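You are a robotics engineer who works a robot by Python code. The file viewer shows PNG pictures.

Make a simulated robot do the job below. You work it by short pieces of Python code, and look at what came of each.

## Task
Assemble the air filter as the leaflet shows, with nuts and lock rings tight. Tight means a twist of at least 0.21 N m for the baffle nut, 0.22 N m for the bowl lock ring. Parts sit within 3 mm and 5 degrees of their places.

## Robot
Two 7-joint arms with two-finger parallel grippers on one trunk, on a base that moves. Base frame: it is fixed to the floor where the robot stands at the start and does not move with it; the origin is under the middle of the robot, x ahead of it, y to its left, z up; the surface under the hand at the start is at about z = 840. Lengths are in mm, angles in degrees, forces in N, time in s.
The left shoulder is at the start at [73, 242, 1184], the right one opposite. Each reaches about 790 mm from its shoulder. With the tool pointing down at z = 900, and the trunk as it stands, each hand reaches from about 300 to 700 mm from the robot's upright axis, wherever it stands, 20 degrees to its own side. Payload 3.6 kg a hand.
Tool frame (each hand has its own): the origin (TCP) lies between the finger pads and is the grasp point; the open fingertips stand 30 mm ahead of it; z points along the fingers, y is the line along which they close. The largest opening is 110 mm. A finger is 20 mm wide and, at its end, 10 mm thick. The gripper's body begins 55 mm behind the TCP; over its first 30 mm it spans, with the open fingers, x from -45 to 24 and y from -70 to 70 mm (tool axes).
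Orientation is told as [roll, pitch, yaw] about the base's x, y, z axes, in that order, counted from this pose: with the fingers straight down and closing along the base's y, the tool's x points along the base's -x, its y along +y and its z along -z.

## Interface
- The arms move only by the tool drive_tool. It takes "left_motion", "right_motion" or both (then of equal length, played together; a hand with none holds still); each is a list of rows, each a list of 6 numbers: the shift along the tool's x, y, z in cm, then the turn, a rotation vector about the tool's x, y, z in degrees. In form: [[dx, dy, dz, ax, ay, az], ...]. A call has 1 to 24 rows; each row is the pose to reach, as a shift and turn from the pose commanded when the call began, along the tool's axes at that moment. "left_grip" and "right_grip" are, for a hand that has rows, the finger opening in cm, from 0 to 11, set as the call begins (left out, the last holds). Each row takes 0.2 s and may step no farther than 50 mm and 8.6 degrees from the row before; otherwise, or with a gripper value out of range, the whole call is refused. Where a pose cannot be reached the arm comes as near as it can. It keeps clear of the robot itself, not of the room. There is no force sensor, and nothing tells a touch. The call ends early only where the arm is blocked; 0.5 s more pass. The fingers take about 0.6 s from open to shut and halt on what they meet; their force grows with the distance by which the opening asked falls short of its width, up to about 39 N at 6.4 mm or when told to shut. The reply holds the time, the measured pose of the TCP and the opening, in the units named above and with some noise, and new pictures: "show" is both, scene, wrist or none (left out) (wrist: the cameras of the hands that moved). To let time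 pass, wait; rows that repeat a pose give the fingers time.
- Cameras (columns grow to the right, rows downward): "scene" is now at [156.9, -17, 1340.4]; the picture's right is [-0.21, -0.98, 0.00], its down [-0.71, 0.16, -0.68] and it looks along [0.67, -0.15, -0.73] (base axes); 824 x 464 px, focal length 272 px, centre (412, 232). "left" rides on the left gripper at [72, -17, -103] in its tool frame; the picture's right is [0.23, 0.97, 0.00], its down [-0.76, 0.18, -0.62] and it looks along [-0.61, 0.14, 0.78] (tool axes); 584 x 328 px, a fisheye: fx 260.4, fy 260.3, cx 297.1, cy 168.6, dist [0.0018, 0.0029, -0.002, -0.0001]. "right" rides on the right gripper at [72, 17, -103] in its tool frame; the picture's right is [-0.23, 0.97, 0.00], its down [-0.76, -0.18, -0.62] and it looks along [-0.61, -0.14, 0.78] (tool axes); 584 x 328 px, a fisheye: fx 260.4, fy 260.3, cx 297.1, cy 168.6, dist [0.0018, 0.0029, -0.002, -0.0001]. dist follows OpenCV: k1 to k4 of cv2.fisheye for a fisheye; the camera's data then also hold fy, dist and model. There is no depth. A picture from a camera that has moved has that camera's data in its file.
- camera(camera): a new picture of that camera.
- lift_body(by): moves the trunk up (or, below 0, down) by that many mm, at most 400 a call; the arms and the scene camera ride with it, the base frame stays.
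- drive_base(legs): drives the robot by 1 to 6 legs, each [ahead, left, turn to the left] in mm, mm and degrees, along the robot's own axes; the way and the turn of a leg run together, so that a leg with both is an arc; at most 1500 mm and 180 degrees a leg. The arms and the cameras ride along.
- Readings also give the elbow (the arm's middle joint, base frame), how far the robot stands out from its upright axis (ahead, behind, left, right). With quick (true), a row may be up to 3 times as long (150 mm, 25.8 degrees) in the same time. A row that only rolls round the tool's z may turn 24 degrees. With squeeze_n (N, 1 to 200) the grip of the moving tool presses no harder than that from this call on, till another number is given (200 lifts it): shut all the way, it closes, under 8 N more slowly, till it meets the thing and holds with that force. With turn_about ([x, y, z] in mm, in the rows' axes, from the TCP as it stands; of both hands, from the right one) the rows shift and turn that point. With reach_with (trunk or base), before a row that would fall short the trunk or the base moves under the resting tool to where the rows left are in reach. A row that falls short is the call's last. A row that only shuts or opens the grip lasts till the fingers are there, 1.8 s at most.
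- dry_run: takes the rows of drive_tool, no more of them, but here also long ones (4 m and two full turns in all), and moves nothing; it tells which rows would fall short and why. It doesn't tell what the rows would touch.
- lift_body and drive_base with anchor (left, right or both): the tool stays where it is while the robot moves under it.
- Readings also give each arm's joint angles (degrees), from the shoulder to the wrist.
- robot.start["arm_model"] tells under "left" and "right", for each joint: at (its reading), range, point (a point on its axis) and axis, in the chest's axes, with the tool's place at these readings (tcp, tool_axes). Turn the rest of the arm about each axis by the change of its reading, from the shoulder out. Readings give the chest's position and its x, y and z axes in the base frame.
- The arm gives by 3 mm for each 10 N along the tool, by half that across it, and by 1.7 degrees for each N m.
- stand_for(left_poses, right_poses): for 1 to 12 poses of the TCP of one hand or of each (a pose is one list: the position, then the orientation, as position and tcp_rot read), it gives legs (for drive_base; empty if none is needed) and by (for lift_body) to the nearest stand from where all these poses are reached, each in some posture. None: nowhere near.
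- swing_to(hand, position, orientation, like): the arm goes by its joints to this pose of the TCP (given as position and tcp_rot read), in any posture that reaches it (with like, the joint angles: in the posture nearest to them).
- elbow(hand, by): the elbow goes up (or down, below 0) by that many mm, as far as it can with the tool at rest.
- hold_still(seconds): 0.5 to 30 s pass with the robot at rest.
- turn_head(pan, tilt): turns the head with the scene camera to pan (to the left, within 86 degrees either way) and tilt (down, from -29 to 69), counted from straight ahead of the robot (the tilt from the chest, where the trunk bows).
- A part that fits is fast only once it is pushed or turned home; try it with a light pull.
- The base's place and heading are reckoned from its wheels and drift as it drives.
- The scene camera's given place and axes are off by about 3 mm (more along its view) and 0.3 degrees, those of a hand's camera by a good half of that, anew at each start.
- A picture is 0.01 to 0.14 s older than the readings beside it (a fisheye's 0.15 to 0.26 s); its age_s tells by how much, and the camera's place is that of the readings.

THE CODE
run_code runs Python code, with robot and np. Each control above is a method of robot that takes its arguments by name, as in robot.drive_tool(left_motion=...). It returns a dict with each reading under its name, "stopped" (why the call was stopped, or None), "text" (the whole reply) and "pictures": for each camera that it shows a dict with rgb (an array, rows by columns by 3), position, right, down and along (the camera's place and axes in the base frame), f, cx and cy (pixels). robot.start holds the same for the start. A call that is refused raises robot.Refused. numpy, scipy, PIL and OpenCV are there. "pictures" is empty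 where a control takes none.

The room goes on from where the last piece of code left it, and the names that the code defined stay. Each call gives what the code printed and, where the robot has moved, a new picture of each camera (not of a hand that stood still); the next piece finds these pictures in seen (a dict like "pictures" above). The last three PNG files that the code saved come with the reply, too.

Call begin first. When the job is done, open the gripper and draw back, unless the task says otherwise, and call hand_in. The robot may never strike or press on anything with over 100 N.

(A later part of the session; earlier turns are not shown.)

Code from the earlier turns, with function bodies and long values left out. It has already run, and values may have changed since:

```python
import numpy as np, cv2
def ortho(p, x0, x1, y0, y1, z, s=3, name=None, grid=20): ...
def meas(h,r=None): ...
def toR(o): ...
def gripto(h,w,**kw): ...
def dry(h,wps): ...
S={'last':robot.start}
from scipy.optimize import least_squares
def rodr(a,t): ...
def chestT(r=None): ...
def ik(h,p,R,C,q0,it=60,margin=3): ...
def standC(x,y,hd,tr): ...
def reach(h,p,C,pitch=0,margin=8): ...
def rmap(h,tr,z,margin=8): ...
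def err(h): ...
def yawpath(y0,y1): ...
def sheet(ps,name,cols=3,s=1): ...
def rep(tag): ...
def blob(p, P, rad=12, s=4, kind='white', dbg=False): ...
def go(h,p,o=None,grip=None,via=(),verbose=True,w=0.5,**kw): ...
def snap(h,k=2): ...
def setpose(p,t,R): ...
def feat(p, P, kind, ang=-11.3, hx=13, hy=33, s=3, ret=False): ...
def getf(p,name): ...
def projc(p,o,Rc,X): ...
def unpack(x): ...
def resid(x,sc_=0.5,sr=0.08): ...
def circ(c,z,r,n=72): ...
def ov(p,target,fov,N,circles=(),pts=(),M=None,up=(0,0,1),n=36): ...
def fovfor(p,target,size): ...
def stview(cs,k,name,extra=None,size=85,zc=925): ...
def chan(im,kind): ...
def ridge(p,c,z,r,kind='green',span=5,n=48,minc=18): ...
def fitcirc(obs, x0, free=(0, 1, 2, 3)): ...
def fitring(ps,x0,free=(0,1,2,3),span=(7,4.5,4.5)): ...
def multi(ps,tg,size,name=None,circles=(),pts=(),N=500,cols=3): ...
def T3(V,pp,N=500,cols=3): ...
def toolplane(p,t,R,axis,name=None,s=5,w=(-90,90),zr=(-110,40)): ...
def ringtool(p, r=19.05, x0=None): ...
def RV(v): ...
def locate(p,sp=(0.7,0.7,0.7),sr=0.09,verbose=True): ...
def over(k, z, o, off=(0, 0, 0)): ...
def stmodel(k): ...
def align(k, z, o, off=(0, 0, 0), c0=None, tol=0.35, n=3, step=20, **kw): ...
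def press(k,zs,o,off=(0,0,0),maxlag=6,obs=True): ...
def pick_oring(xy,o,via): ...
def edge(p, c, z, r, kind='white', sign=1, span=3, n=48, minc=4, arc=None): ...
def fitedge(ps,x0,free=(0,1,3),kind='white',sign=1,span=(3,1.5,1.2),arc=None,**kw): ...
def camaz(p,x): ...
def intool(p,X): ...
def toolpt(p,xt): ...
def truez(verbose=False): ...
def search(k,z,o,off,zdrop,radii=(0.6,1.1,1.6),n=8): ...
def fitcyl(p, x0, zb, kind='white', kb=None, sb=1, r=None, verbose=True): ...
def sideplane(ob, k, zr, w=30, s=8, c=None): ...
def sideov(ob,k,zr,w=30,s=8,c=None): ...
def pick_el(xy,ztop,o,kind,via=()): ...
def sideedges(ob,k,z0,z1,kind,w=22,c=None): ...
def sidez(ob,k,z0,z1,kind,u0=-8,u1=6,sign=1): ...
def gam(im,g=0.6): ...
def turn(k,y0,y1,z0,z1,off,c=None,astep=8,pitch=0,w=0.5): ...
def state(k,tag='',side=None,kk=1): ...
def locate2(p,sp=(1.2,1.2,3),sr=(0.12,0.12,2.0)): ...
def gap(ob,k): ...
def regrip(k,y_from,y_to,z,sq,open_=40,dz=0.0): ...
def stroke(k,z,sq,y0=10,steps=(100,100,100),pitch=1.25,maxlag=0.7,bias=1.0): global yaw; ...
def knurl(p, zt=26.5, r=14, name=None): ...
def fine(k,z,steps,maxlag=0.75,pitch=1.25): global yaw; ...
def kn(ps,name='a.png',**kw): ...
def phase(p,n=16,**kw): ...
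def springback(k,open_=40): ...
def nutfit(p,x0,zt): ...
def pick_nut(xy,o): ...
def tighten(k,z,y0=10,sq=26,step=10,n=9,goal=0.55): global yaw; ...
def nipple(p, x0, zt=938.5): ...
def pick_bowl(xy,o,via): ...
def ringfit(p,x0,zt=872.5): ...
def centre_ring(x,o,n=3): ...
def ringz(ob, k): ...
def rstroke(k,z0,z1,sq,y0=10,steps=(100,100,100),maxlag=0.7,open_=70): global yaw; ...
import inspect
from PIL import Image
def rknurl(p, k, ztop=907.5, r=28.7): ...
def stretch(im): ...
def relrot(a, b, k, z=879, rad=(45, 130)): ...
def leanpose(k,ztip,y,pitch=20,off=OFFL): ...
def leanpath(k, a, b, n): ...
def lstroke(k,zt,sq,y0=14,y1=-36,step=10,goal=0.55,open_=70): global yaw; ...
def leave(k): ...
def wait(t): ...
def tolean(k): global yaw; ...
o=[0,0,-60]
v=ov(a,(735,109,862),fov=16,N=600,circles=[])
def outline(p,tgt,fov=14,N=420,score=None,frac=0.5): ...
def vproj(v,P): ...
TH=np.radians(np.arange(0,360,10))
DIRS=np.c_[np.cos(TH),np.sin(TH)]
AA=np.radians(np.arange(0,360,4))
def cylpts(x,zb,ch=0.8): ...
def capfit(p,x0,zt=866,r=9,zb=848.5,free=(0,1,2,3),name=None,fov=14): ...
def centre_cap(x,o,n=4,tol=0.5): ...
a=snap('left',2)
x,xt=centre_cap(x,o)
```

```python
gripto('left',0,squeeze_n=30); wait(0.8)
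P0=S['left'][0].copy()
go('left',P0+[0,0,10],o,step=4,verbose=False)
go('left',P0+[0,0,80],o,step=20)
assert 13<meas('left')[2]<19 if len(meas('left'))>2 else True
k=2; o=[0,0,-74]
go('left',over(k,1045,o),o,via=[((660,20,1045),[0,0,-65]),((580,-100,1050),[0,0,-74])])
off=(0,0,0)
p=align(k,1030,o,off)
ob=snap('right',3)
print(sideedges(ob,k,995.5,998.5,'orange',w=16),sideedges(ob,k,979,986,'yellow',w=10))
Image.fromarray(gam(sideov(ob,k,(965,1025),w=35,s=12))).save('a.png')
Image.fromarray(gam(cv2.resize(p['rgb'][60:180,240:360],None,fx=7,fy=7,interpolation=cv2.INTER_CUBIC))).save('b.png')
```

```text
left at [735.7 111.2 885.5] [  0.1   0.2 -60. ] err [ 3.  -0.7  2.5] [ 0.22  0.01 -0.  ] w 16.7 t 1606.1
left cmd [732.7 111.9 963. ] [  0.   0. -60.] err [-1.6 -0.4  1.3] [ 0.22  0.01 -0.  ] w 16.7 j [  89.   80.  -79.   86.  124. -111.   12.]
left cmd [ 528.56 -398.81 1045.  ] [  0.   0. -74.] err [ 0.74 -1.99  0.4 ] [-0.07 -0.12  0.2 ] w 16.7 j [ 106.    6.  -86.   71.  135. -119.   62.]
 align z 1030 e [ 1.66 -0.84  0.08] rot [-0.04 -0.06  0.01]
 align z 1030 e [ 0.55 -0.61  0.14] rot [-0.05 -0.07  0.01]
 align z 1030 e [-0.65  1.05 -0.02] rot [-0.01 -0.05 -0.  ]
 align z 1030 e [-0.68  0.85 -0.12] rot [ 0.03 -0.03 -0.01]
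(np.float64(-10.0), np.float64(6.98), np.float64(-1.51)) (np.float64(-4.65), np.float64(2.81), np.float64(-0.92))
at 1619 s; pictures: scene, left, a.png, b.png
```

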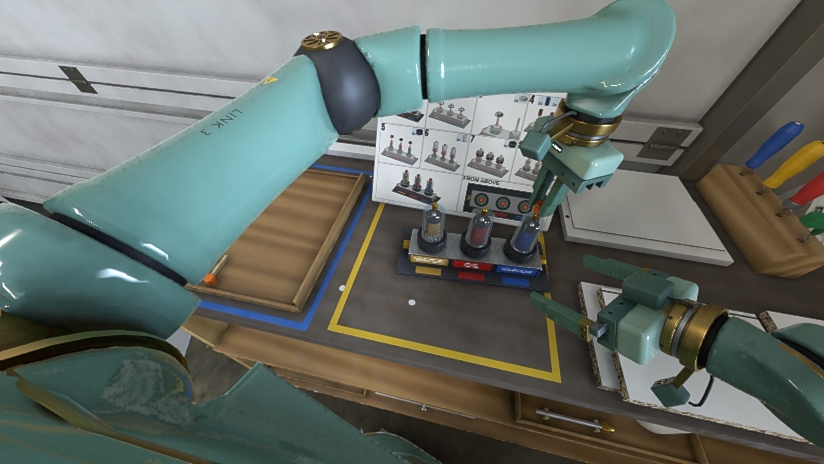

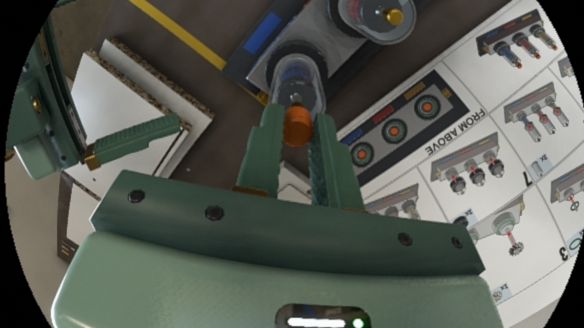

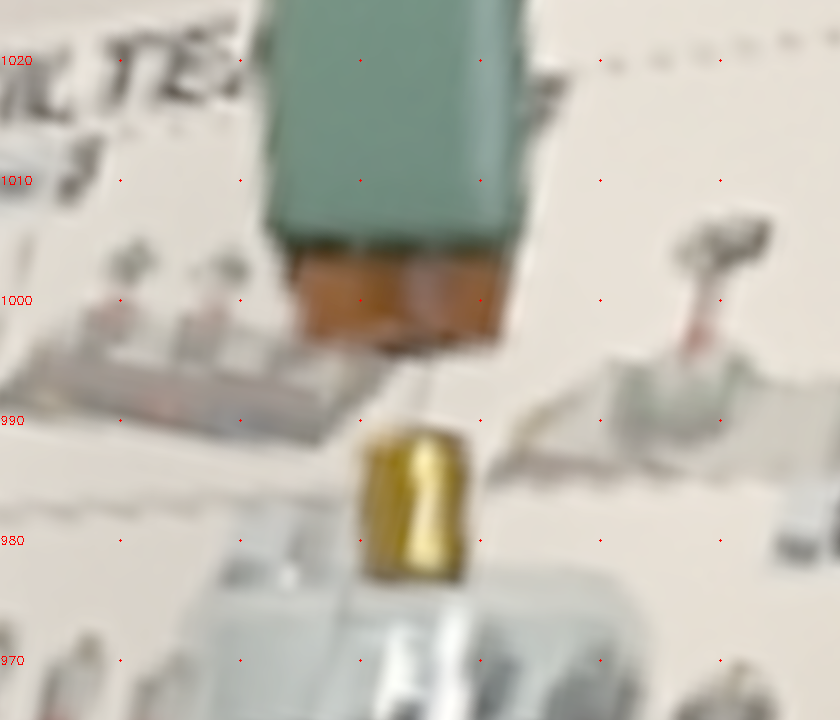

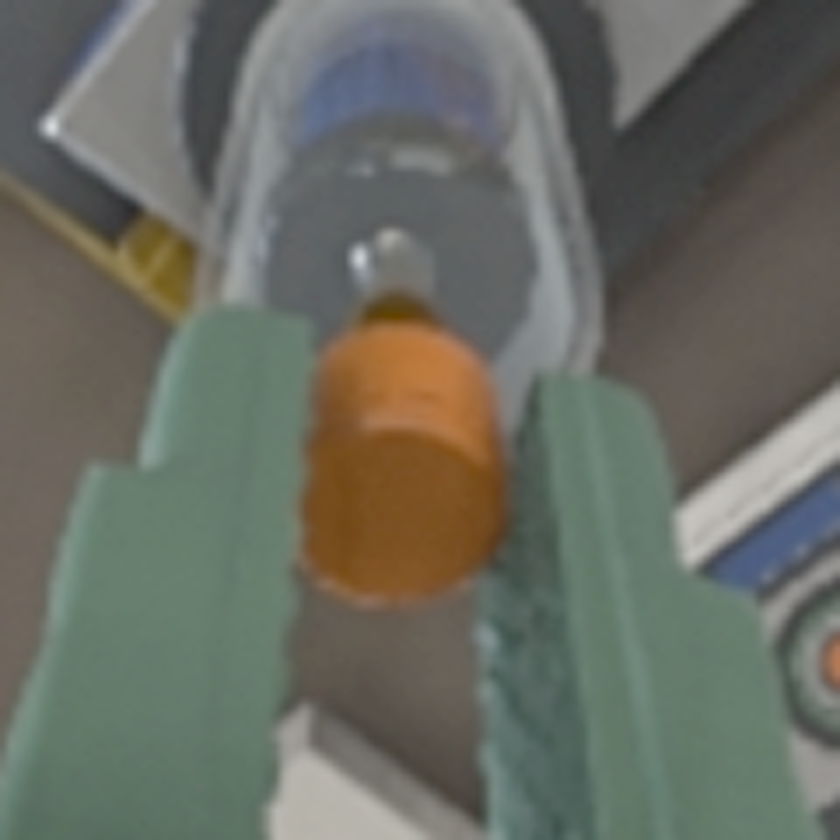

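```python
def capside(ob,k,zc):
    im,u,z,rt=sideplane(ob,k,(zc-1.5,zc+1.5),16,8); f=im.astype(float); s=((f[...,0]-f[...,2])/(f.sum(2)+10)).mean(0)
    def mid(s,u):
        lo=np.median(np.r_[s[:20],s[-20:]]); hi=np.percentile(s,80); m=s>(lo+hi)/2; idx=np.nonzero(m)[0]; return round(u[idx[0]],2),round(u[idx[-1]],2),round((u[idx[0]]+u[idx[-1]])/2,2)
    a=mid(s,u)
    im,u,z,rt=sideplane(ob,k,(979,986),9,8); f=im.astype(float); s=((f[...,0]-f[...,2])/(f.sum(2)+10)).mean(0)
    return a,mid(s,u)
print(capside(ob,k,999))
c=S['c'].copy()+np.array([0.45,-0.6,0])
for z in (1027.5,1026):
    go('left',over(k,z,o,off)+c,o,step=2,verbose=False)
    p=snap('left',2); locate(p,verbose=False); e=p['pose'][0]-over(k,z,o,off); ob=snap('right',2)
    print(z,'e',e,'tool',toR(o).T@e,capside(ob,k,z-31.5))
    c[:2]-=0.4*e[:2]
S['c']=S['left'][0]-over(k,z,o,off)
Image.fromarray(gam(sideov(ob,k,(965,1025),w=35,s=12))).save('a.png')
```

```text
((np.float64(-9.5), np.float64(6.5), np.float64(-1.5)), (np.float64(-4.5), np.float64(3.5), np.float64(-0.5)))
1027.5 e [-0.34  0.17 -0.1 ] tool [ 0.26 -0.28  0.1 ] ((np.float64(-8.88), np.float64(7.25), np.float64(-0.81)), (np.float64(-4.5), np.float64(3.62), np.float64(-0.44)))
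1026 e [-0.37  0.27 -0.13] tool [ 0.36 -0.29  0.13] ((np.float64(-9.0), np.float64(7.0), np.float64(-1.0)), (np.float64(-4.5), np.float64(3.5), np.float64(-0.5)))
at 1622 s; pictures: scene, left, a.png
```

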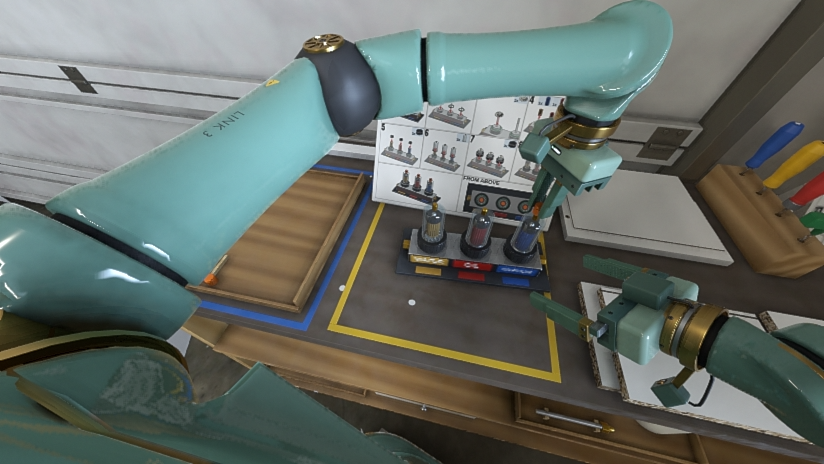

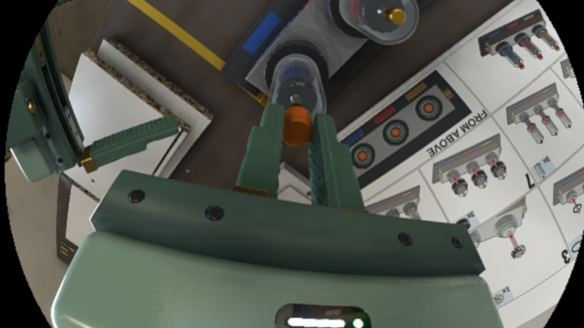

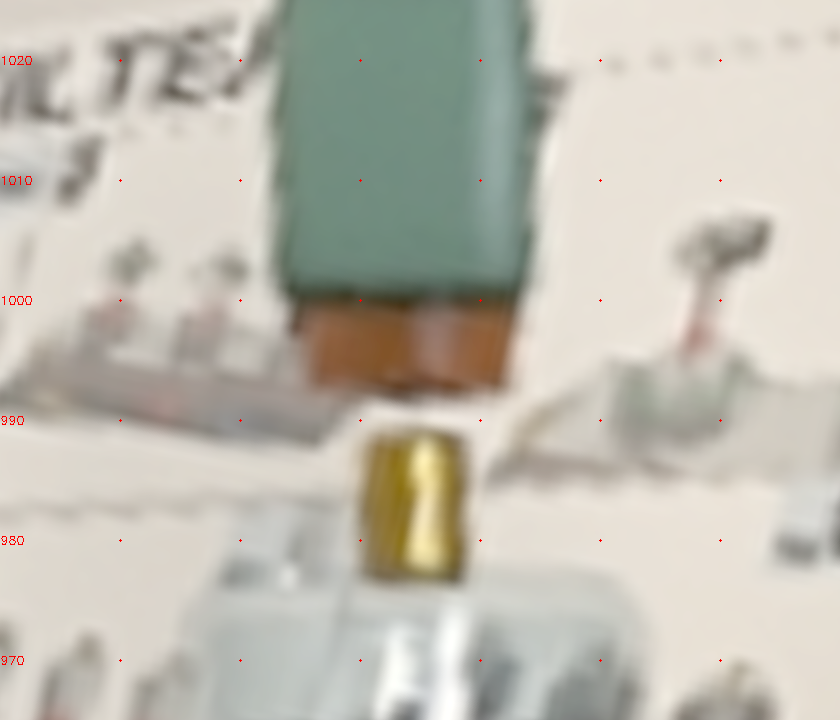

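```python
S['c']=c.copy()
L,Rr=press(k,[1023,1020,1017,1014,1012,1010.5,1009],o,off,maxlag=3.5)
sheet([gam(sideov(q,k,(965,1015),w=25,s=8)) for q in Rr],'a.png',4)
```

```text
z 1023 true z 1023.1 read z 1025.4 e [-0.55 -0.47  0.09] rot [-0.  0.  0.] w 16.7
 z 1020 true z 1019.5 read z 1022.5 e [-0.23 -0.36 -0.51] rot [ 0.   -0.01 -0.  ] w 16.7
 z 1017 true z 1016.9 read z 1019.4 e [-0.37 -0.45 -0.12] rot [ 0.   -0.01 -0.  ] w 16.7
 z 1014 true z 1013.5 read z 1015.2 e [-0.22 -0.37 -0.48] rot [ 0.   -0.01 -0.  ] w 16.7
 z 1012 true z 1011.5 read z 1012.3 e [-0.23 -0.38 -0.46] rot [ 0.   -0.01 -0.  ] w 16.7
 z 1010.5 true z 1010.0 read z 1012.2 e [-0.25 -0.35 -0.55] rot [ 0.   -0.01 -0.  ] w 16.7
 z 1009 true z 1009.0 read z 1012.2 e [-0.23 -0.51 -0.01] rot [-0.   -0.01  0.  ] w 16.7
at 1629 s; pictures: scene, left, a.png
```

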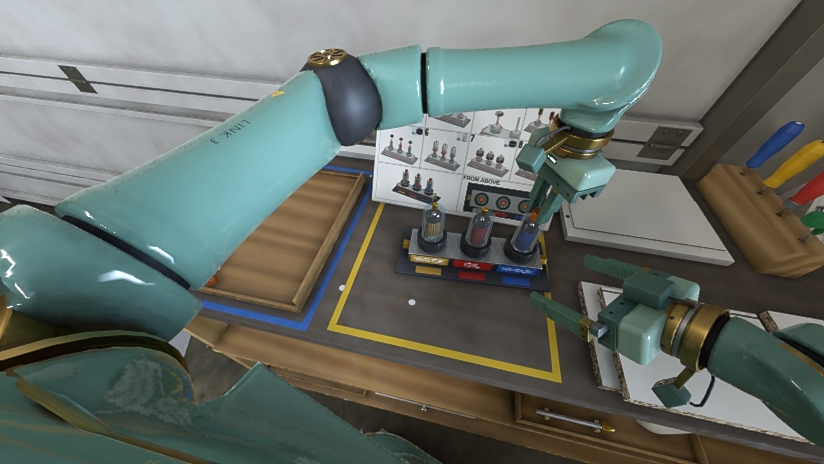

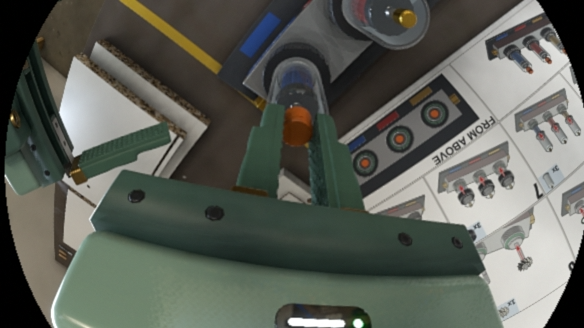

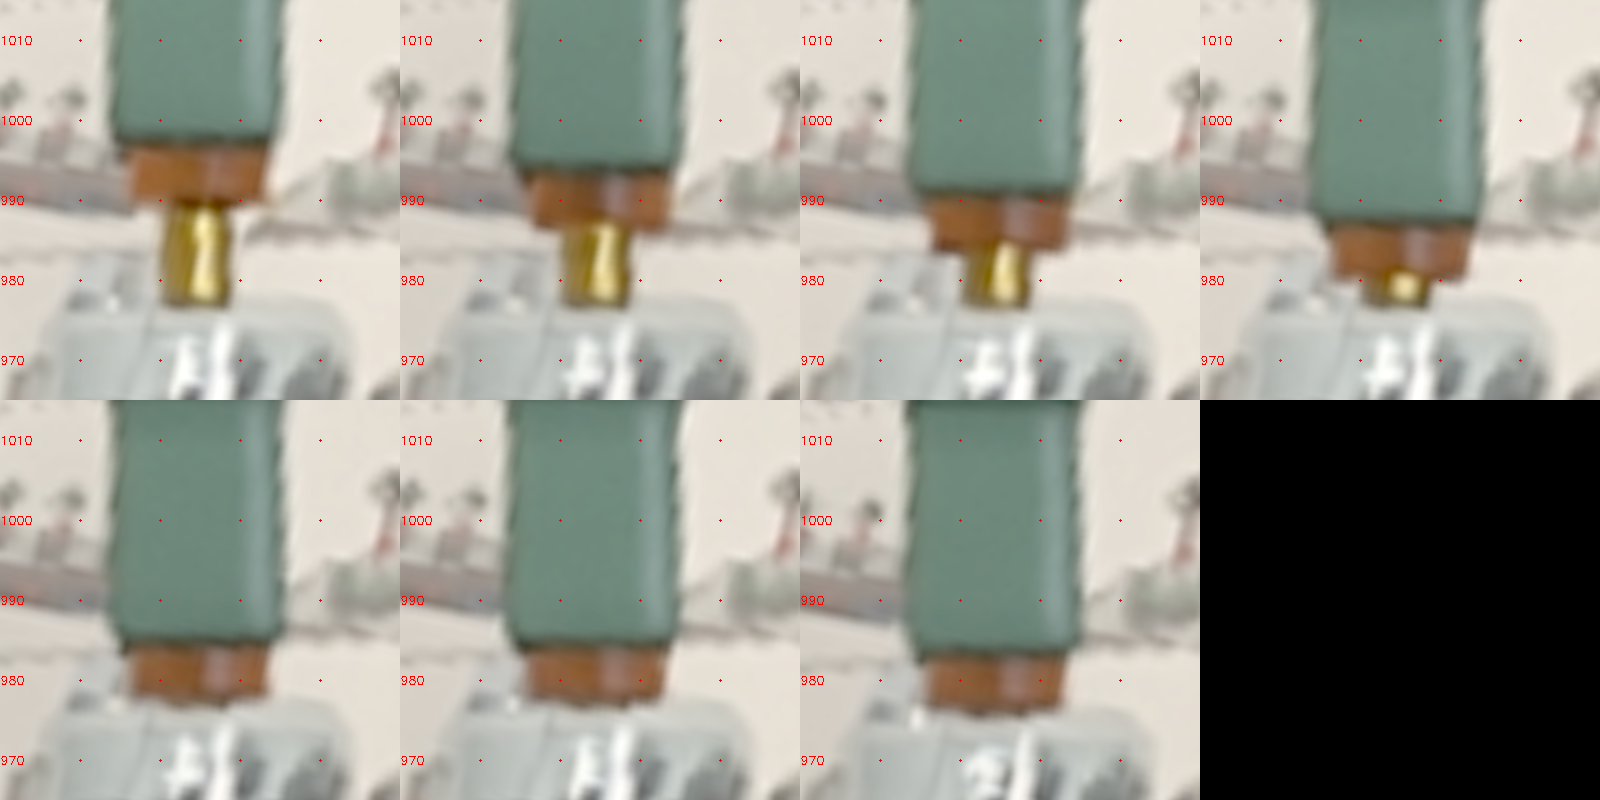

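```python
L,Rr=press(k,[1007,1005.5,1011,1012.5,1013.5],o,off,maxlag=9)
sheet([gam(sideov(q,k,(965,1005),w=25,s=8)) for q in Rr],'a.png',3)
```

```text
z 1007 true z 1007.9 read z 1012.2 e [-0.19 -0.79  0.88] rot [-0.01 -0.01  0.  ] w 16.7
 z 1005.5 true z 1007.1 read z 1012.2 e [-0.16 -1.02  1.58] rot [-0.02 -0.01  0.01] w 16.7
 z 1011 true z 1010.0 read z 1012.2 e [-0.24 -0.22 -0.98] rot [ 0.01 -0.01 -0.  ] w 16.7
 z 1012.5 true z 1010.9 read z 1012.2 e [-0.3  -0.03 -1.57] rot [ 0.02 -0.01 -0.01] w 16.7
 z 1013.5 true z 1011.5 read z 1012.2 e [-0.33  0.12 -2.03] rot [ 0.02 -0.01 -0.01] w 16.7
at 1634 s; pictures: scene, a.png
```

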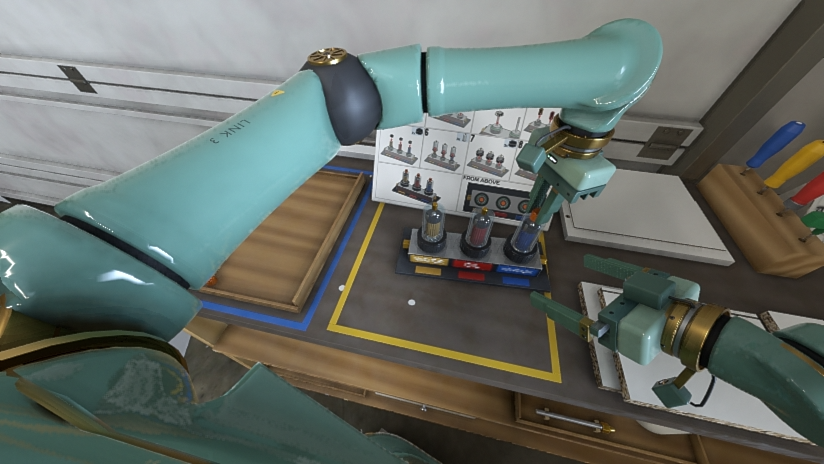

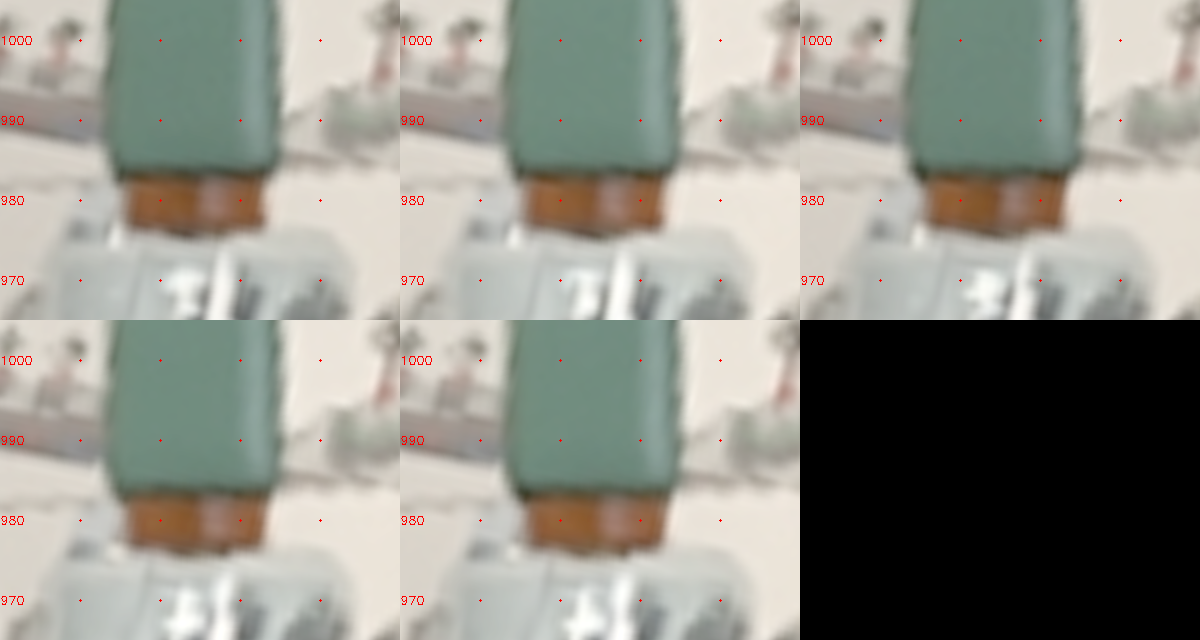

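```python
L,Rr=press(k,[1014.5,1007.5,1011],o,off,maxlag=9)
gripto('left',36,verbose=False); wait(0.6)
go('left',over(k,1050,o),o,step=10,verbose=False)
ob=snap('right',3)
sheet([gam(sideov(q,k,(965,1005),w=25,s=8)) for q in Rr+[ob]],'a.png',4)
```

```text
z 1014.5 true z 1014.1 read z 1015.9 e [ 0.19 -0.49 -0.4 ] rot [-0.   -0.03 -0.  ] w 16.7
 z 1007.5 true z 1008.4 read z 1011.8 e [ 0.3  -0.92  0.92] rot [-0.02 -0.03  0.  ] w 16.7
 z 1011 true z 1010.3 read z 1011.9 e [-0.17 -0.32 -0.7 ] rot [ 0.01 -0.01 -0.  ] w 16.7
at 1641 s; pictures: scene, left, a.png
```

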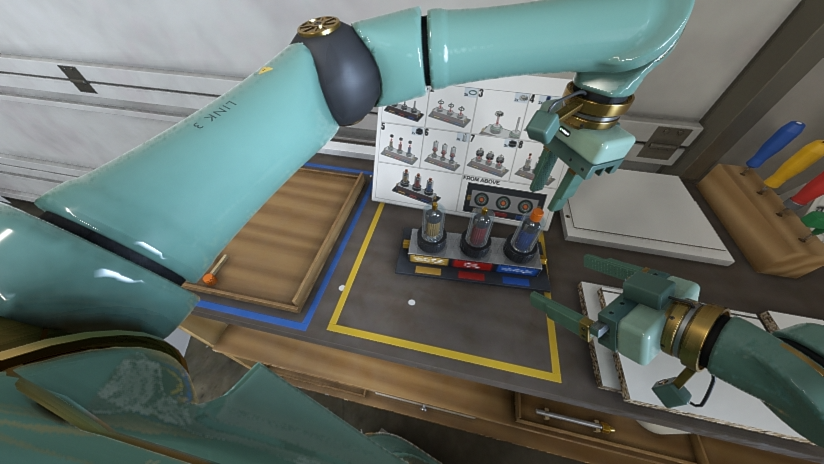

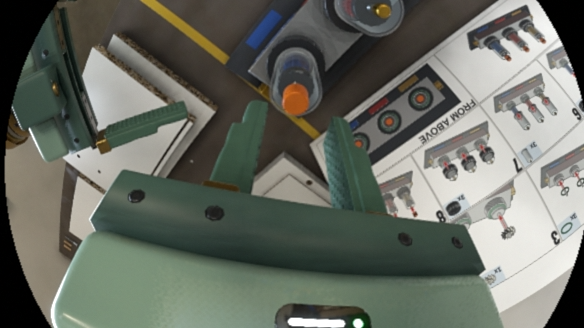

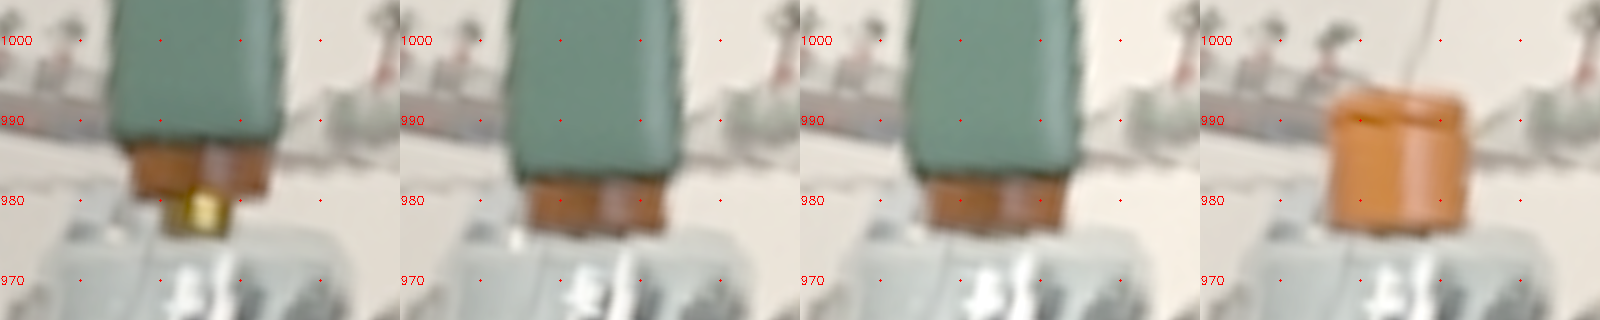

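```python
go('left',over(k,1010.5,o)+S['c'],o,step=8,verbose=False)
gripto('left',0,squeeze_n=30); wait(0.8)
L,Rr=press(k,[1008,1005,1010.5,1012.5,1008,1010.5],o,off,maxlag=9)
gripto('left',36,verbose=False); wait(0.6)
go('left',over(k,1052,o),o,step=10,verbose=False)
ob=snap('right',3)
sheet([gam(sideov(q,k,(965,1005),w=25,s=8)) for q in Rr+[ob]],'a.png',4)
```

```text
left at [ 529.9 -401.1 1013.3] [  0.1   0.1 -74.1] err [ 1.85 -1.84  2.8 ] [ 0.12 -0.07 -0.1 ] w 16.7 t 1643.6
 z 1008 true z 1007.6 read z 1013.3 e [-0.31 -0.38 -0.39] rot [ 0.   -0.01 -0.  ] w 16.7
 z 1005 true z 1006.0 read z 1013.2 e [-0.24 -0.81  0.97] rot [-0.01 -0.01  0.  ] w 16.7
 z 1010.5 true z 1009.0 read z 1013.3 e [-0.35 -0.03 -1.54] rot [ 0.02 -0.01 -0.01] w 16.7
 z 1012.5 true z 1010.2 read z 1013.3 e [-0.59  0.27 -2.32] rot [ 0.03  0.   -0.01] w 16.7
 z 1008 true z 1007.8 read z 1013.3 e [-0.58 -0.37 -0.24] rot [ 0.  0. -0.] w 16.7
 z 1010.5 true z 1009.0 read z 1013.3 e [-0.37 -0.04 -1.47] rot [ 0.02 -0.01 -0.01] w 16.7
at 1654 s; pictures: scene, a.png
```

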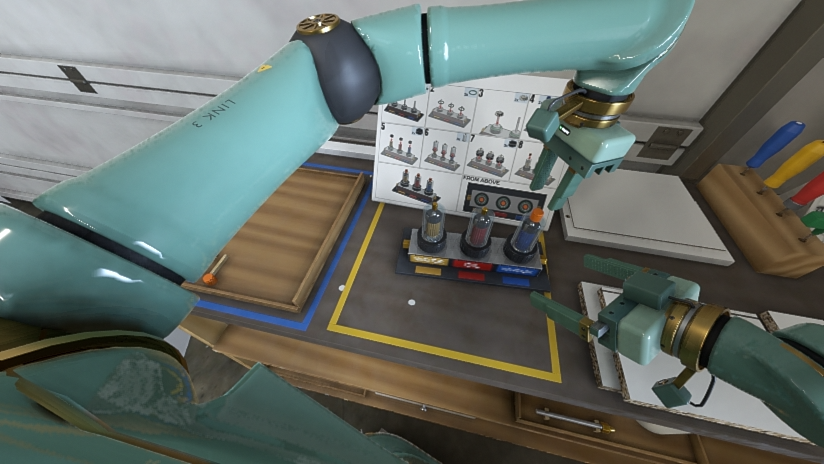

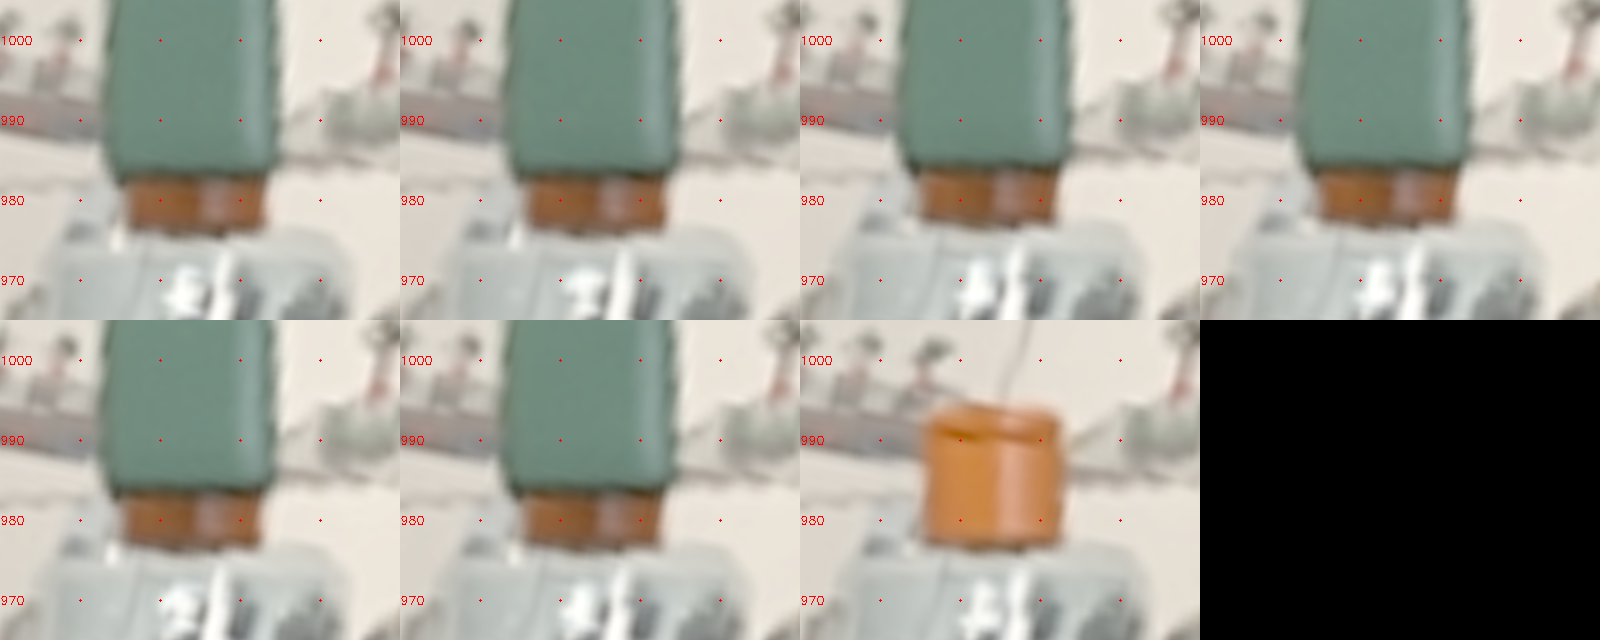

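```python
o=[0,0,-105]
dry('left',[((509,195,930),[0,0,-105]),((509,195,884),[0,0,-105])])
dry('left',[((509,195,930),[0,0,-15]),((509,195,884),[0,0,-15])])
go('left',(512,195,945),o,grip=36,via=[((560,-100,1052),[0,0,-74]),((540,120,1030),[0,0,-95]),((512,195,990),o)])
a=snap('left',3)
ortho(a,460,600,130,270,855,7,'b.png')
x=capfit(a,(509,195),zt=864.6,free=(0,1,3),name='a.png')
```

```text
every row is in reach
every row is in reach
left cmd [512. 195. 945.] [   0.    0. -105.] err [1.9 0.7 1.8] [-0.07  0.12 -0.  ] w 36.0 j [ 114.  124. -103.  131.  122. -116.  -28.]
cap [507.19 196.06 864.6    9.45] res px 1.5 tool [-0.22 -4.92 80.4 ]
at 1658 s; pictures: scene, left, b.png, a.png
```

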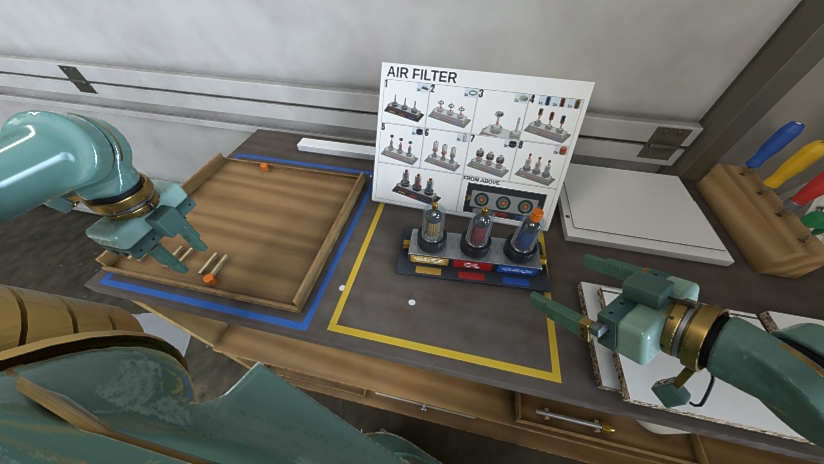

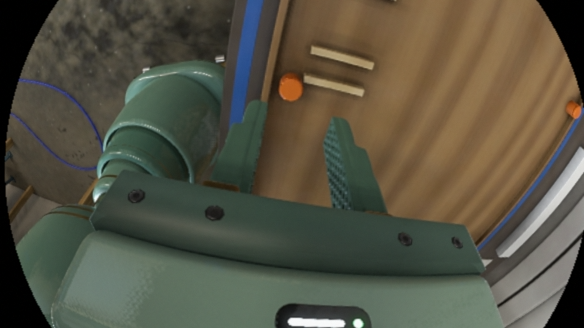

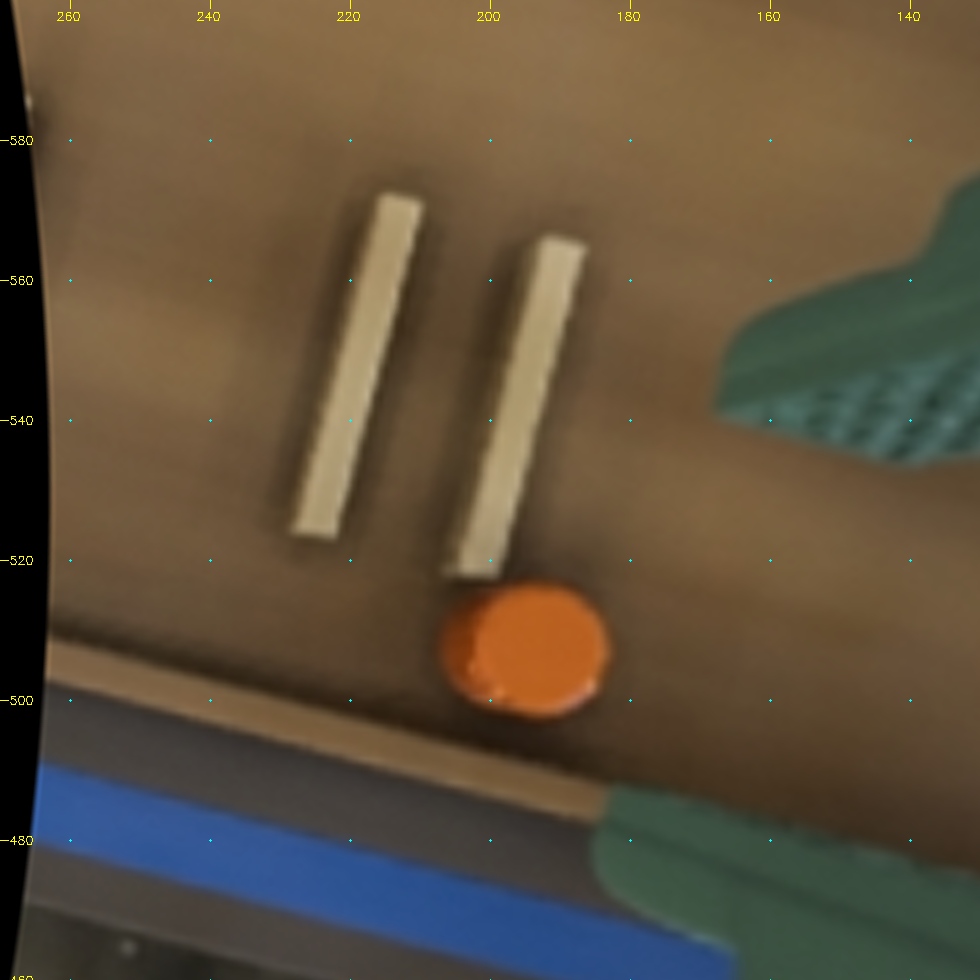

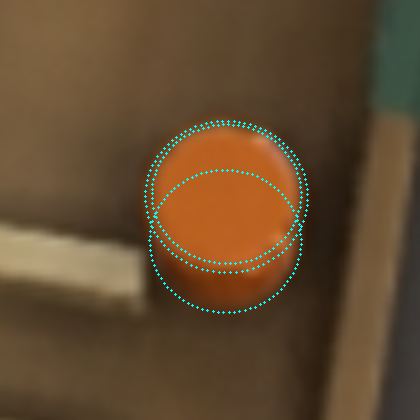

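```python
o=[0,0,-14.2]
go('left',(506.2,196.8,930),o,grip=34)
a=snap('left',2); x=capfit(a,(507.3,196.5),zt=864.6,free=(0,1,3))
R=toR(o); tg=np.array([x[0],x[1],900])+R[:,0]*1.2
go('left',tg,o,step=6)
a=snap('left',3); x=capfit(a,x,zt=864.6,free=(0,1,3),fov=16,name='a.png')
Image.fromarray(gam(cv2.resize(a['rgb'][40:180,220:380],None,fx=6,fy=6,interpolation=cv2.INTER_CUBIC))).save('b.png')
```

```text
left cmd [506.2 196.8 930. ] [  0.    0.  -14.2] err [ 1.8  1.4 -0.4] [-0.02 -0.1  -0.1 ] w 33.8 j [ 106.  125. -102.  132.  116. -105.   57.]
cap [507.01 194.25 864.6    9.36] res px 1.2 tool [-1.41 -2.27 65.4 ]
left cmd [505.85 194.54 900.  ] [  0.    0.  -14.2] err [1.45 0.56 1.  ] [-0.02 -0.1  -0.  ] w 33.8 j [ 106.  124. -108.  131.  109. -100.   55.]
cap [507.46 194.63 864.6    9.3 ] res px 1.4 tool [-1.54  0.47 35.4 ]
at 1664 s; pictures: scene, left, a.png, b.png
```

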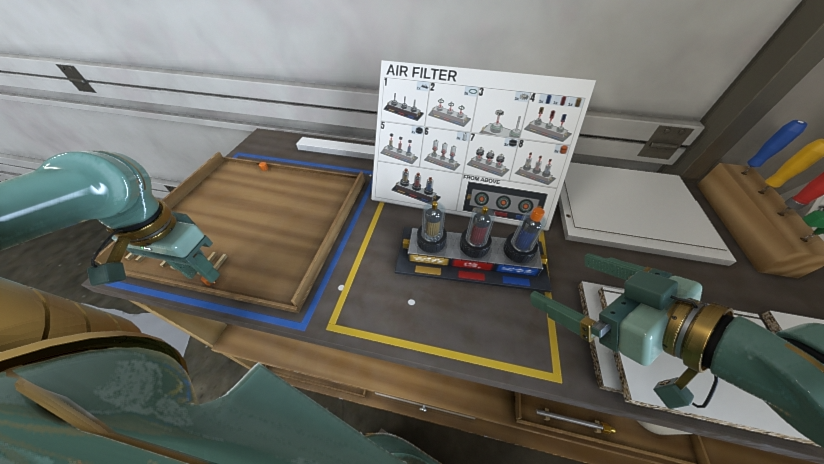

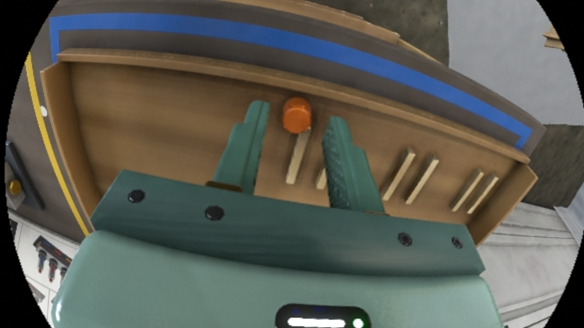

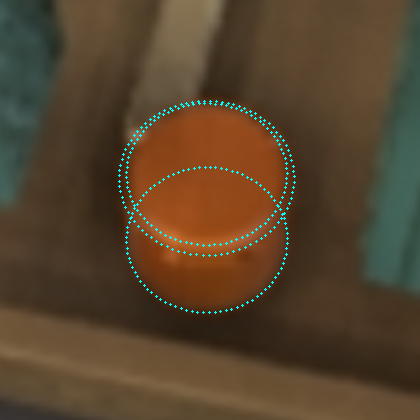

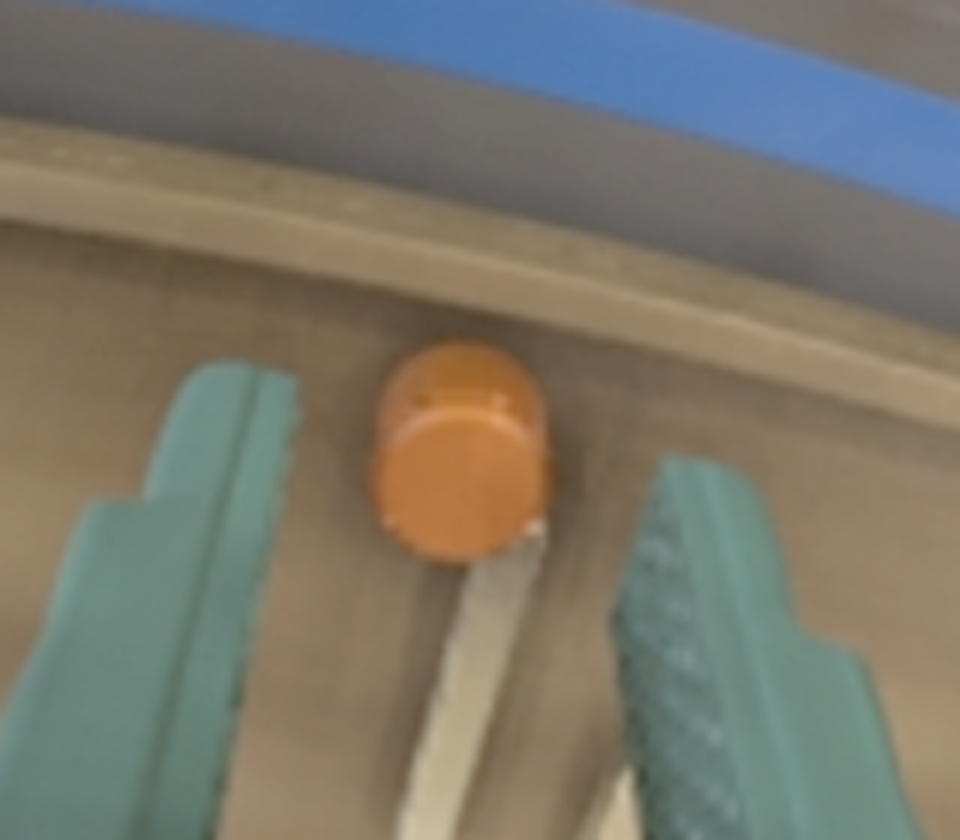

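```python
tg=S['left'][0].copy(); tg[2]=885.3; tg+=R[:,1]*0.3-R[:,0]*0.3
go('left',tg,o,step=3)
a=snap('left',3); x=capfit(a,x,zt=864.6,free=(0,1,3),fov=18,name='a.png'); xt=intool(a,x)
Image.fromarray(gam(cv2.resize(a['rgb'][40:180,220:380],None,fx=6,fy=6,interpolation=cv2.INTER_CUBIC))).save('b.png')
if not S['stop'] and abs(xt[1])<1.0 and abs(xt[0])<2.5:
    gripto('left',0,squeeze_n=30); wait(0.8)
```

```text
left cmd [506.21 194.76 885.3 ] [  0.    0.  -14.2] err [ 3.49 -0.66  0.8 ] [ 0.07 -0.12 -0.1 ] w 33.8 j [ 107.  124. -111.  130.  106.  -97.   54.]
cap [506.84 195.51 864.6    9.27] res px 1.6 tool [-0.42  0.88 20.7 ]
left at [509.2 194.3 885.8] [  0.1  -0.1 -14.3] err [ 2.99 -0.46  0.5 ] [ 0.07 -0.12 -0.1 ] w 16.9 t 1667.2
at 1668 s; pictures: scene, left, a.png, b.png
```

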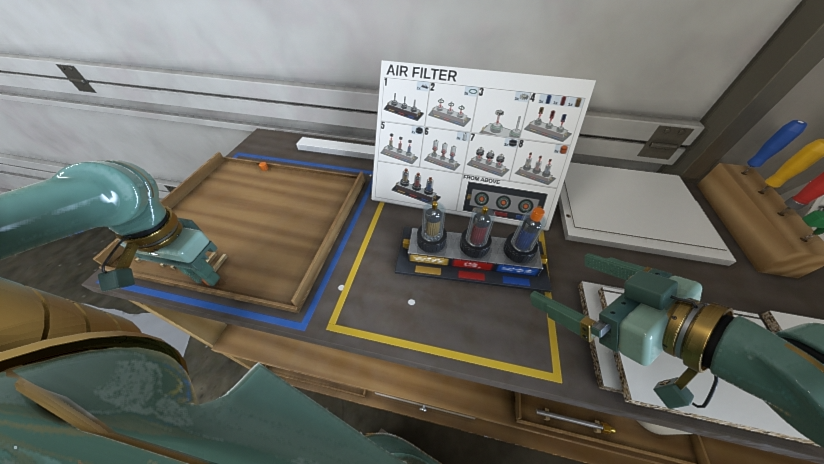

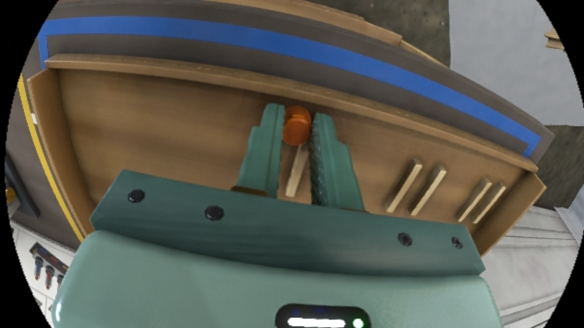

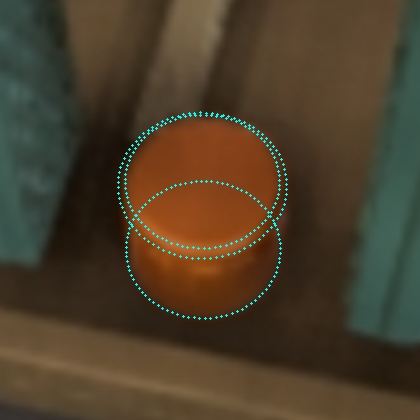

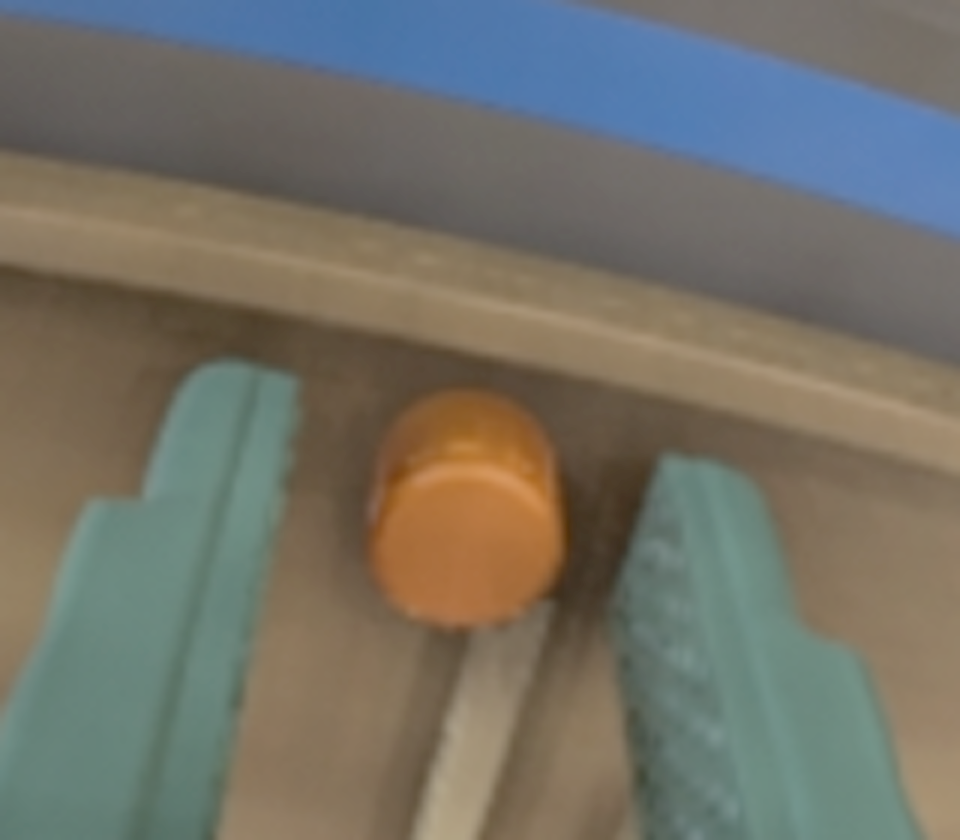

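```python
P0=S['left'][0].copy()
go('left',P0+[0,0,20],o,step=4,verbose=False)
go('left',P0+[0,0,100],o,step=20)
k=1; o=[0,0,-59.5]
go('left',over(k,1048,o),o,via=[((540,80,1040),[0,0,-30]),((570,-100,1052),[0,0,-55])])
off=(0,0,0)
p=align(k,1033,o,off,n=2)
ob=snap('right',3)
print(capside(ob,k,1000))
Image.fromarray(gam(sideov(ob,k,(965,1025),w=35,s=12))).save('a.png')
Image.fromarray(gam(cv2.resize(p['rgb'][60:180,240:360],None,fx=7,fy=7,interpolation=cv2.INTER_CUBIC))).save('b.png')
```

```text
left cmd [506.21 194.76 985.3 ] [  0.    0.  -14.2] err [ 1.09 -0.86  0.1 ] [ 0.1  -0.02 -0.1 ] w 16.9 j [ 100.  124.  -88.  133.  129. -113.   62.]
left cmd [ 544.52 -315.22 1048.  ] [  0.    0.  -59.5] err [-0.52  0.52 -1.  ] [ 0.   0.  -0.1] w 16.9 j [ 100.   22.  -77.   91.  138. -130.   87.]
 align z 1033 e [-0.4  -0.72 -0.58] rot [-0.01  0.01 -0.02]
 align z 1033 e [ 0.62  0.5  -0.56] rot [ 0.02 -0.03 -0.02]
 align z 1033 e [ 0.5   0.41 -0.66] rot [ 0.03 -0.05 -0.02]
((np.float64(-7.25), np.float64(8.88), np.float64(0.81)), (np.float64(-4.25), np.float64(3.88), np.float64(-0.19)))
at 1679 s; pictures: scene, left, a.png, b.png
```

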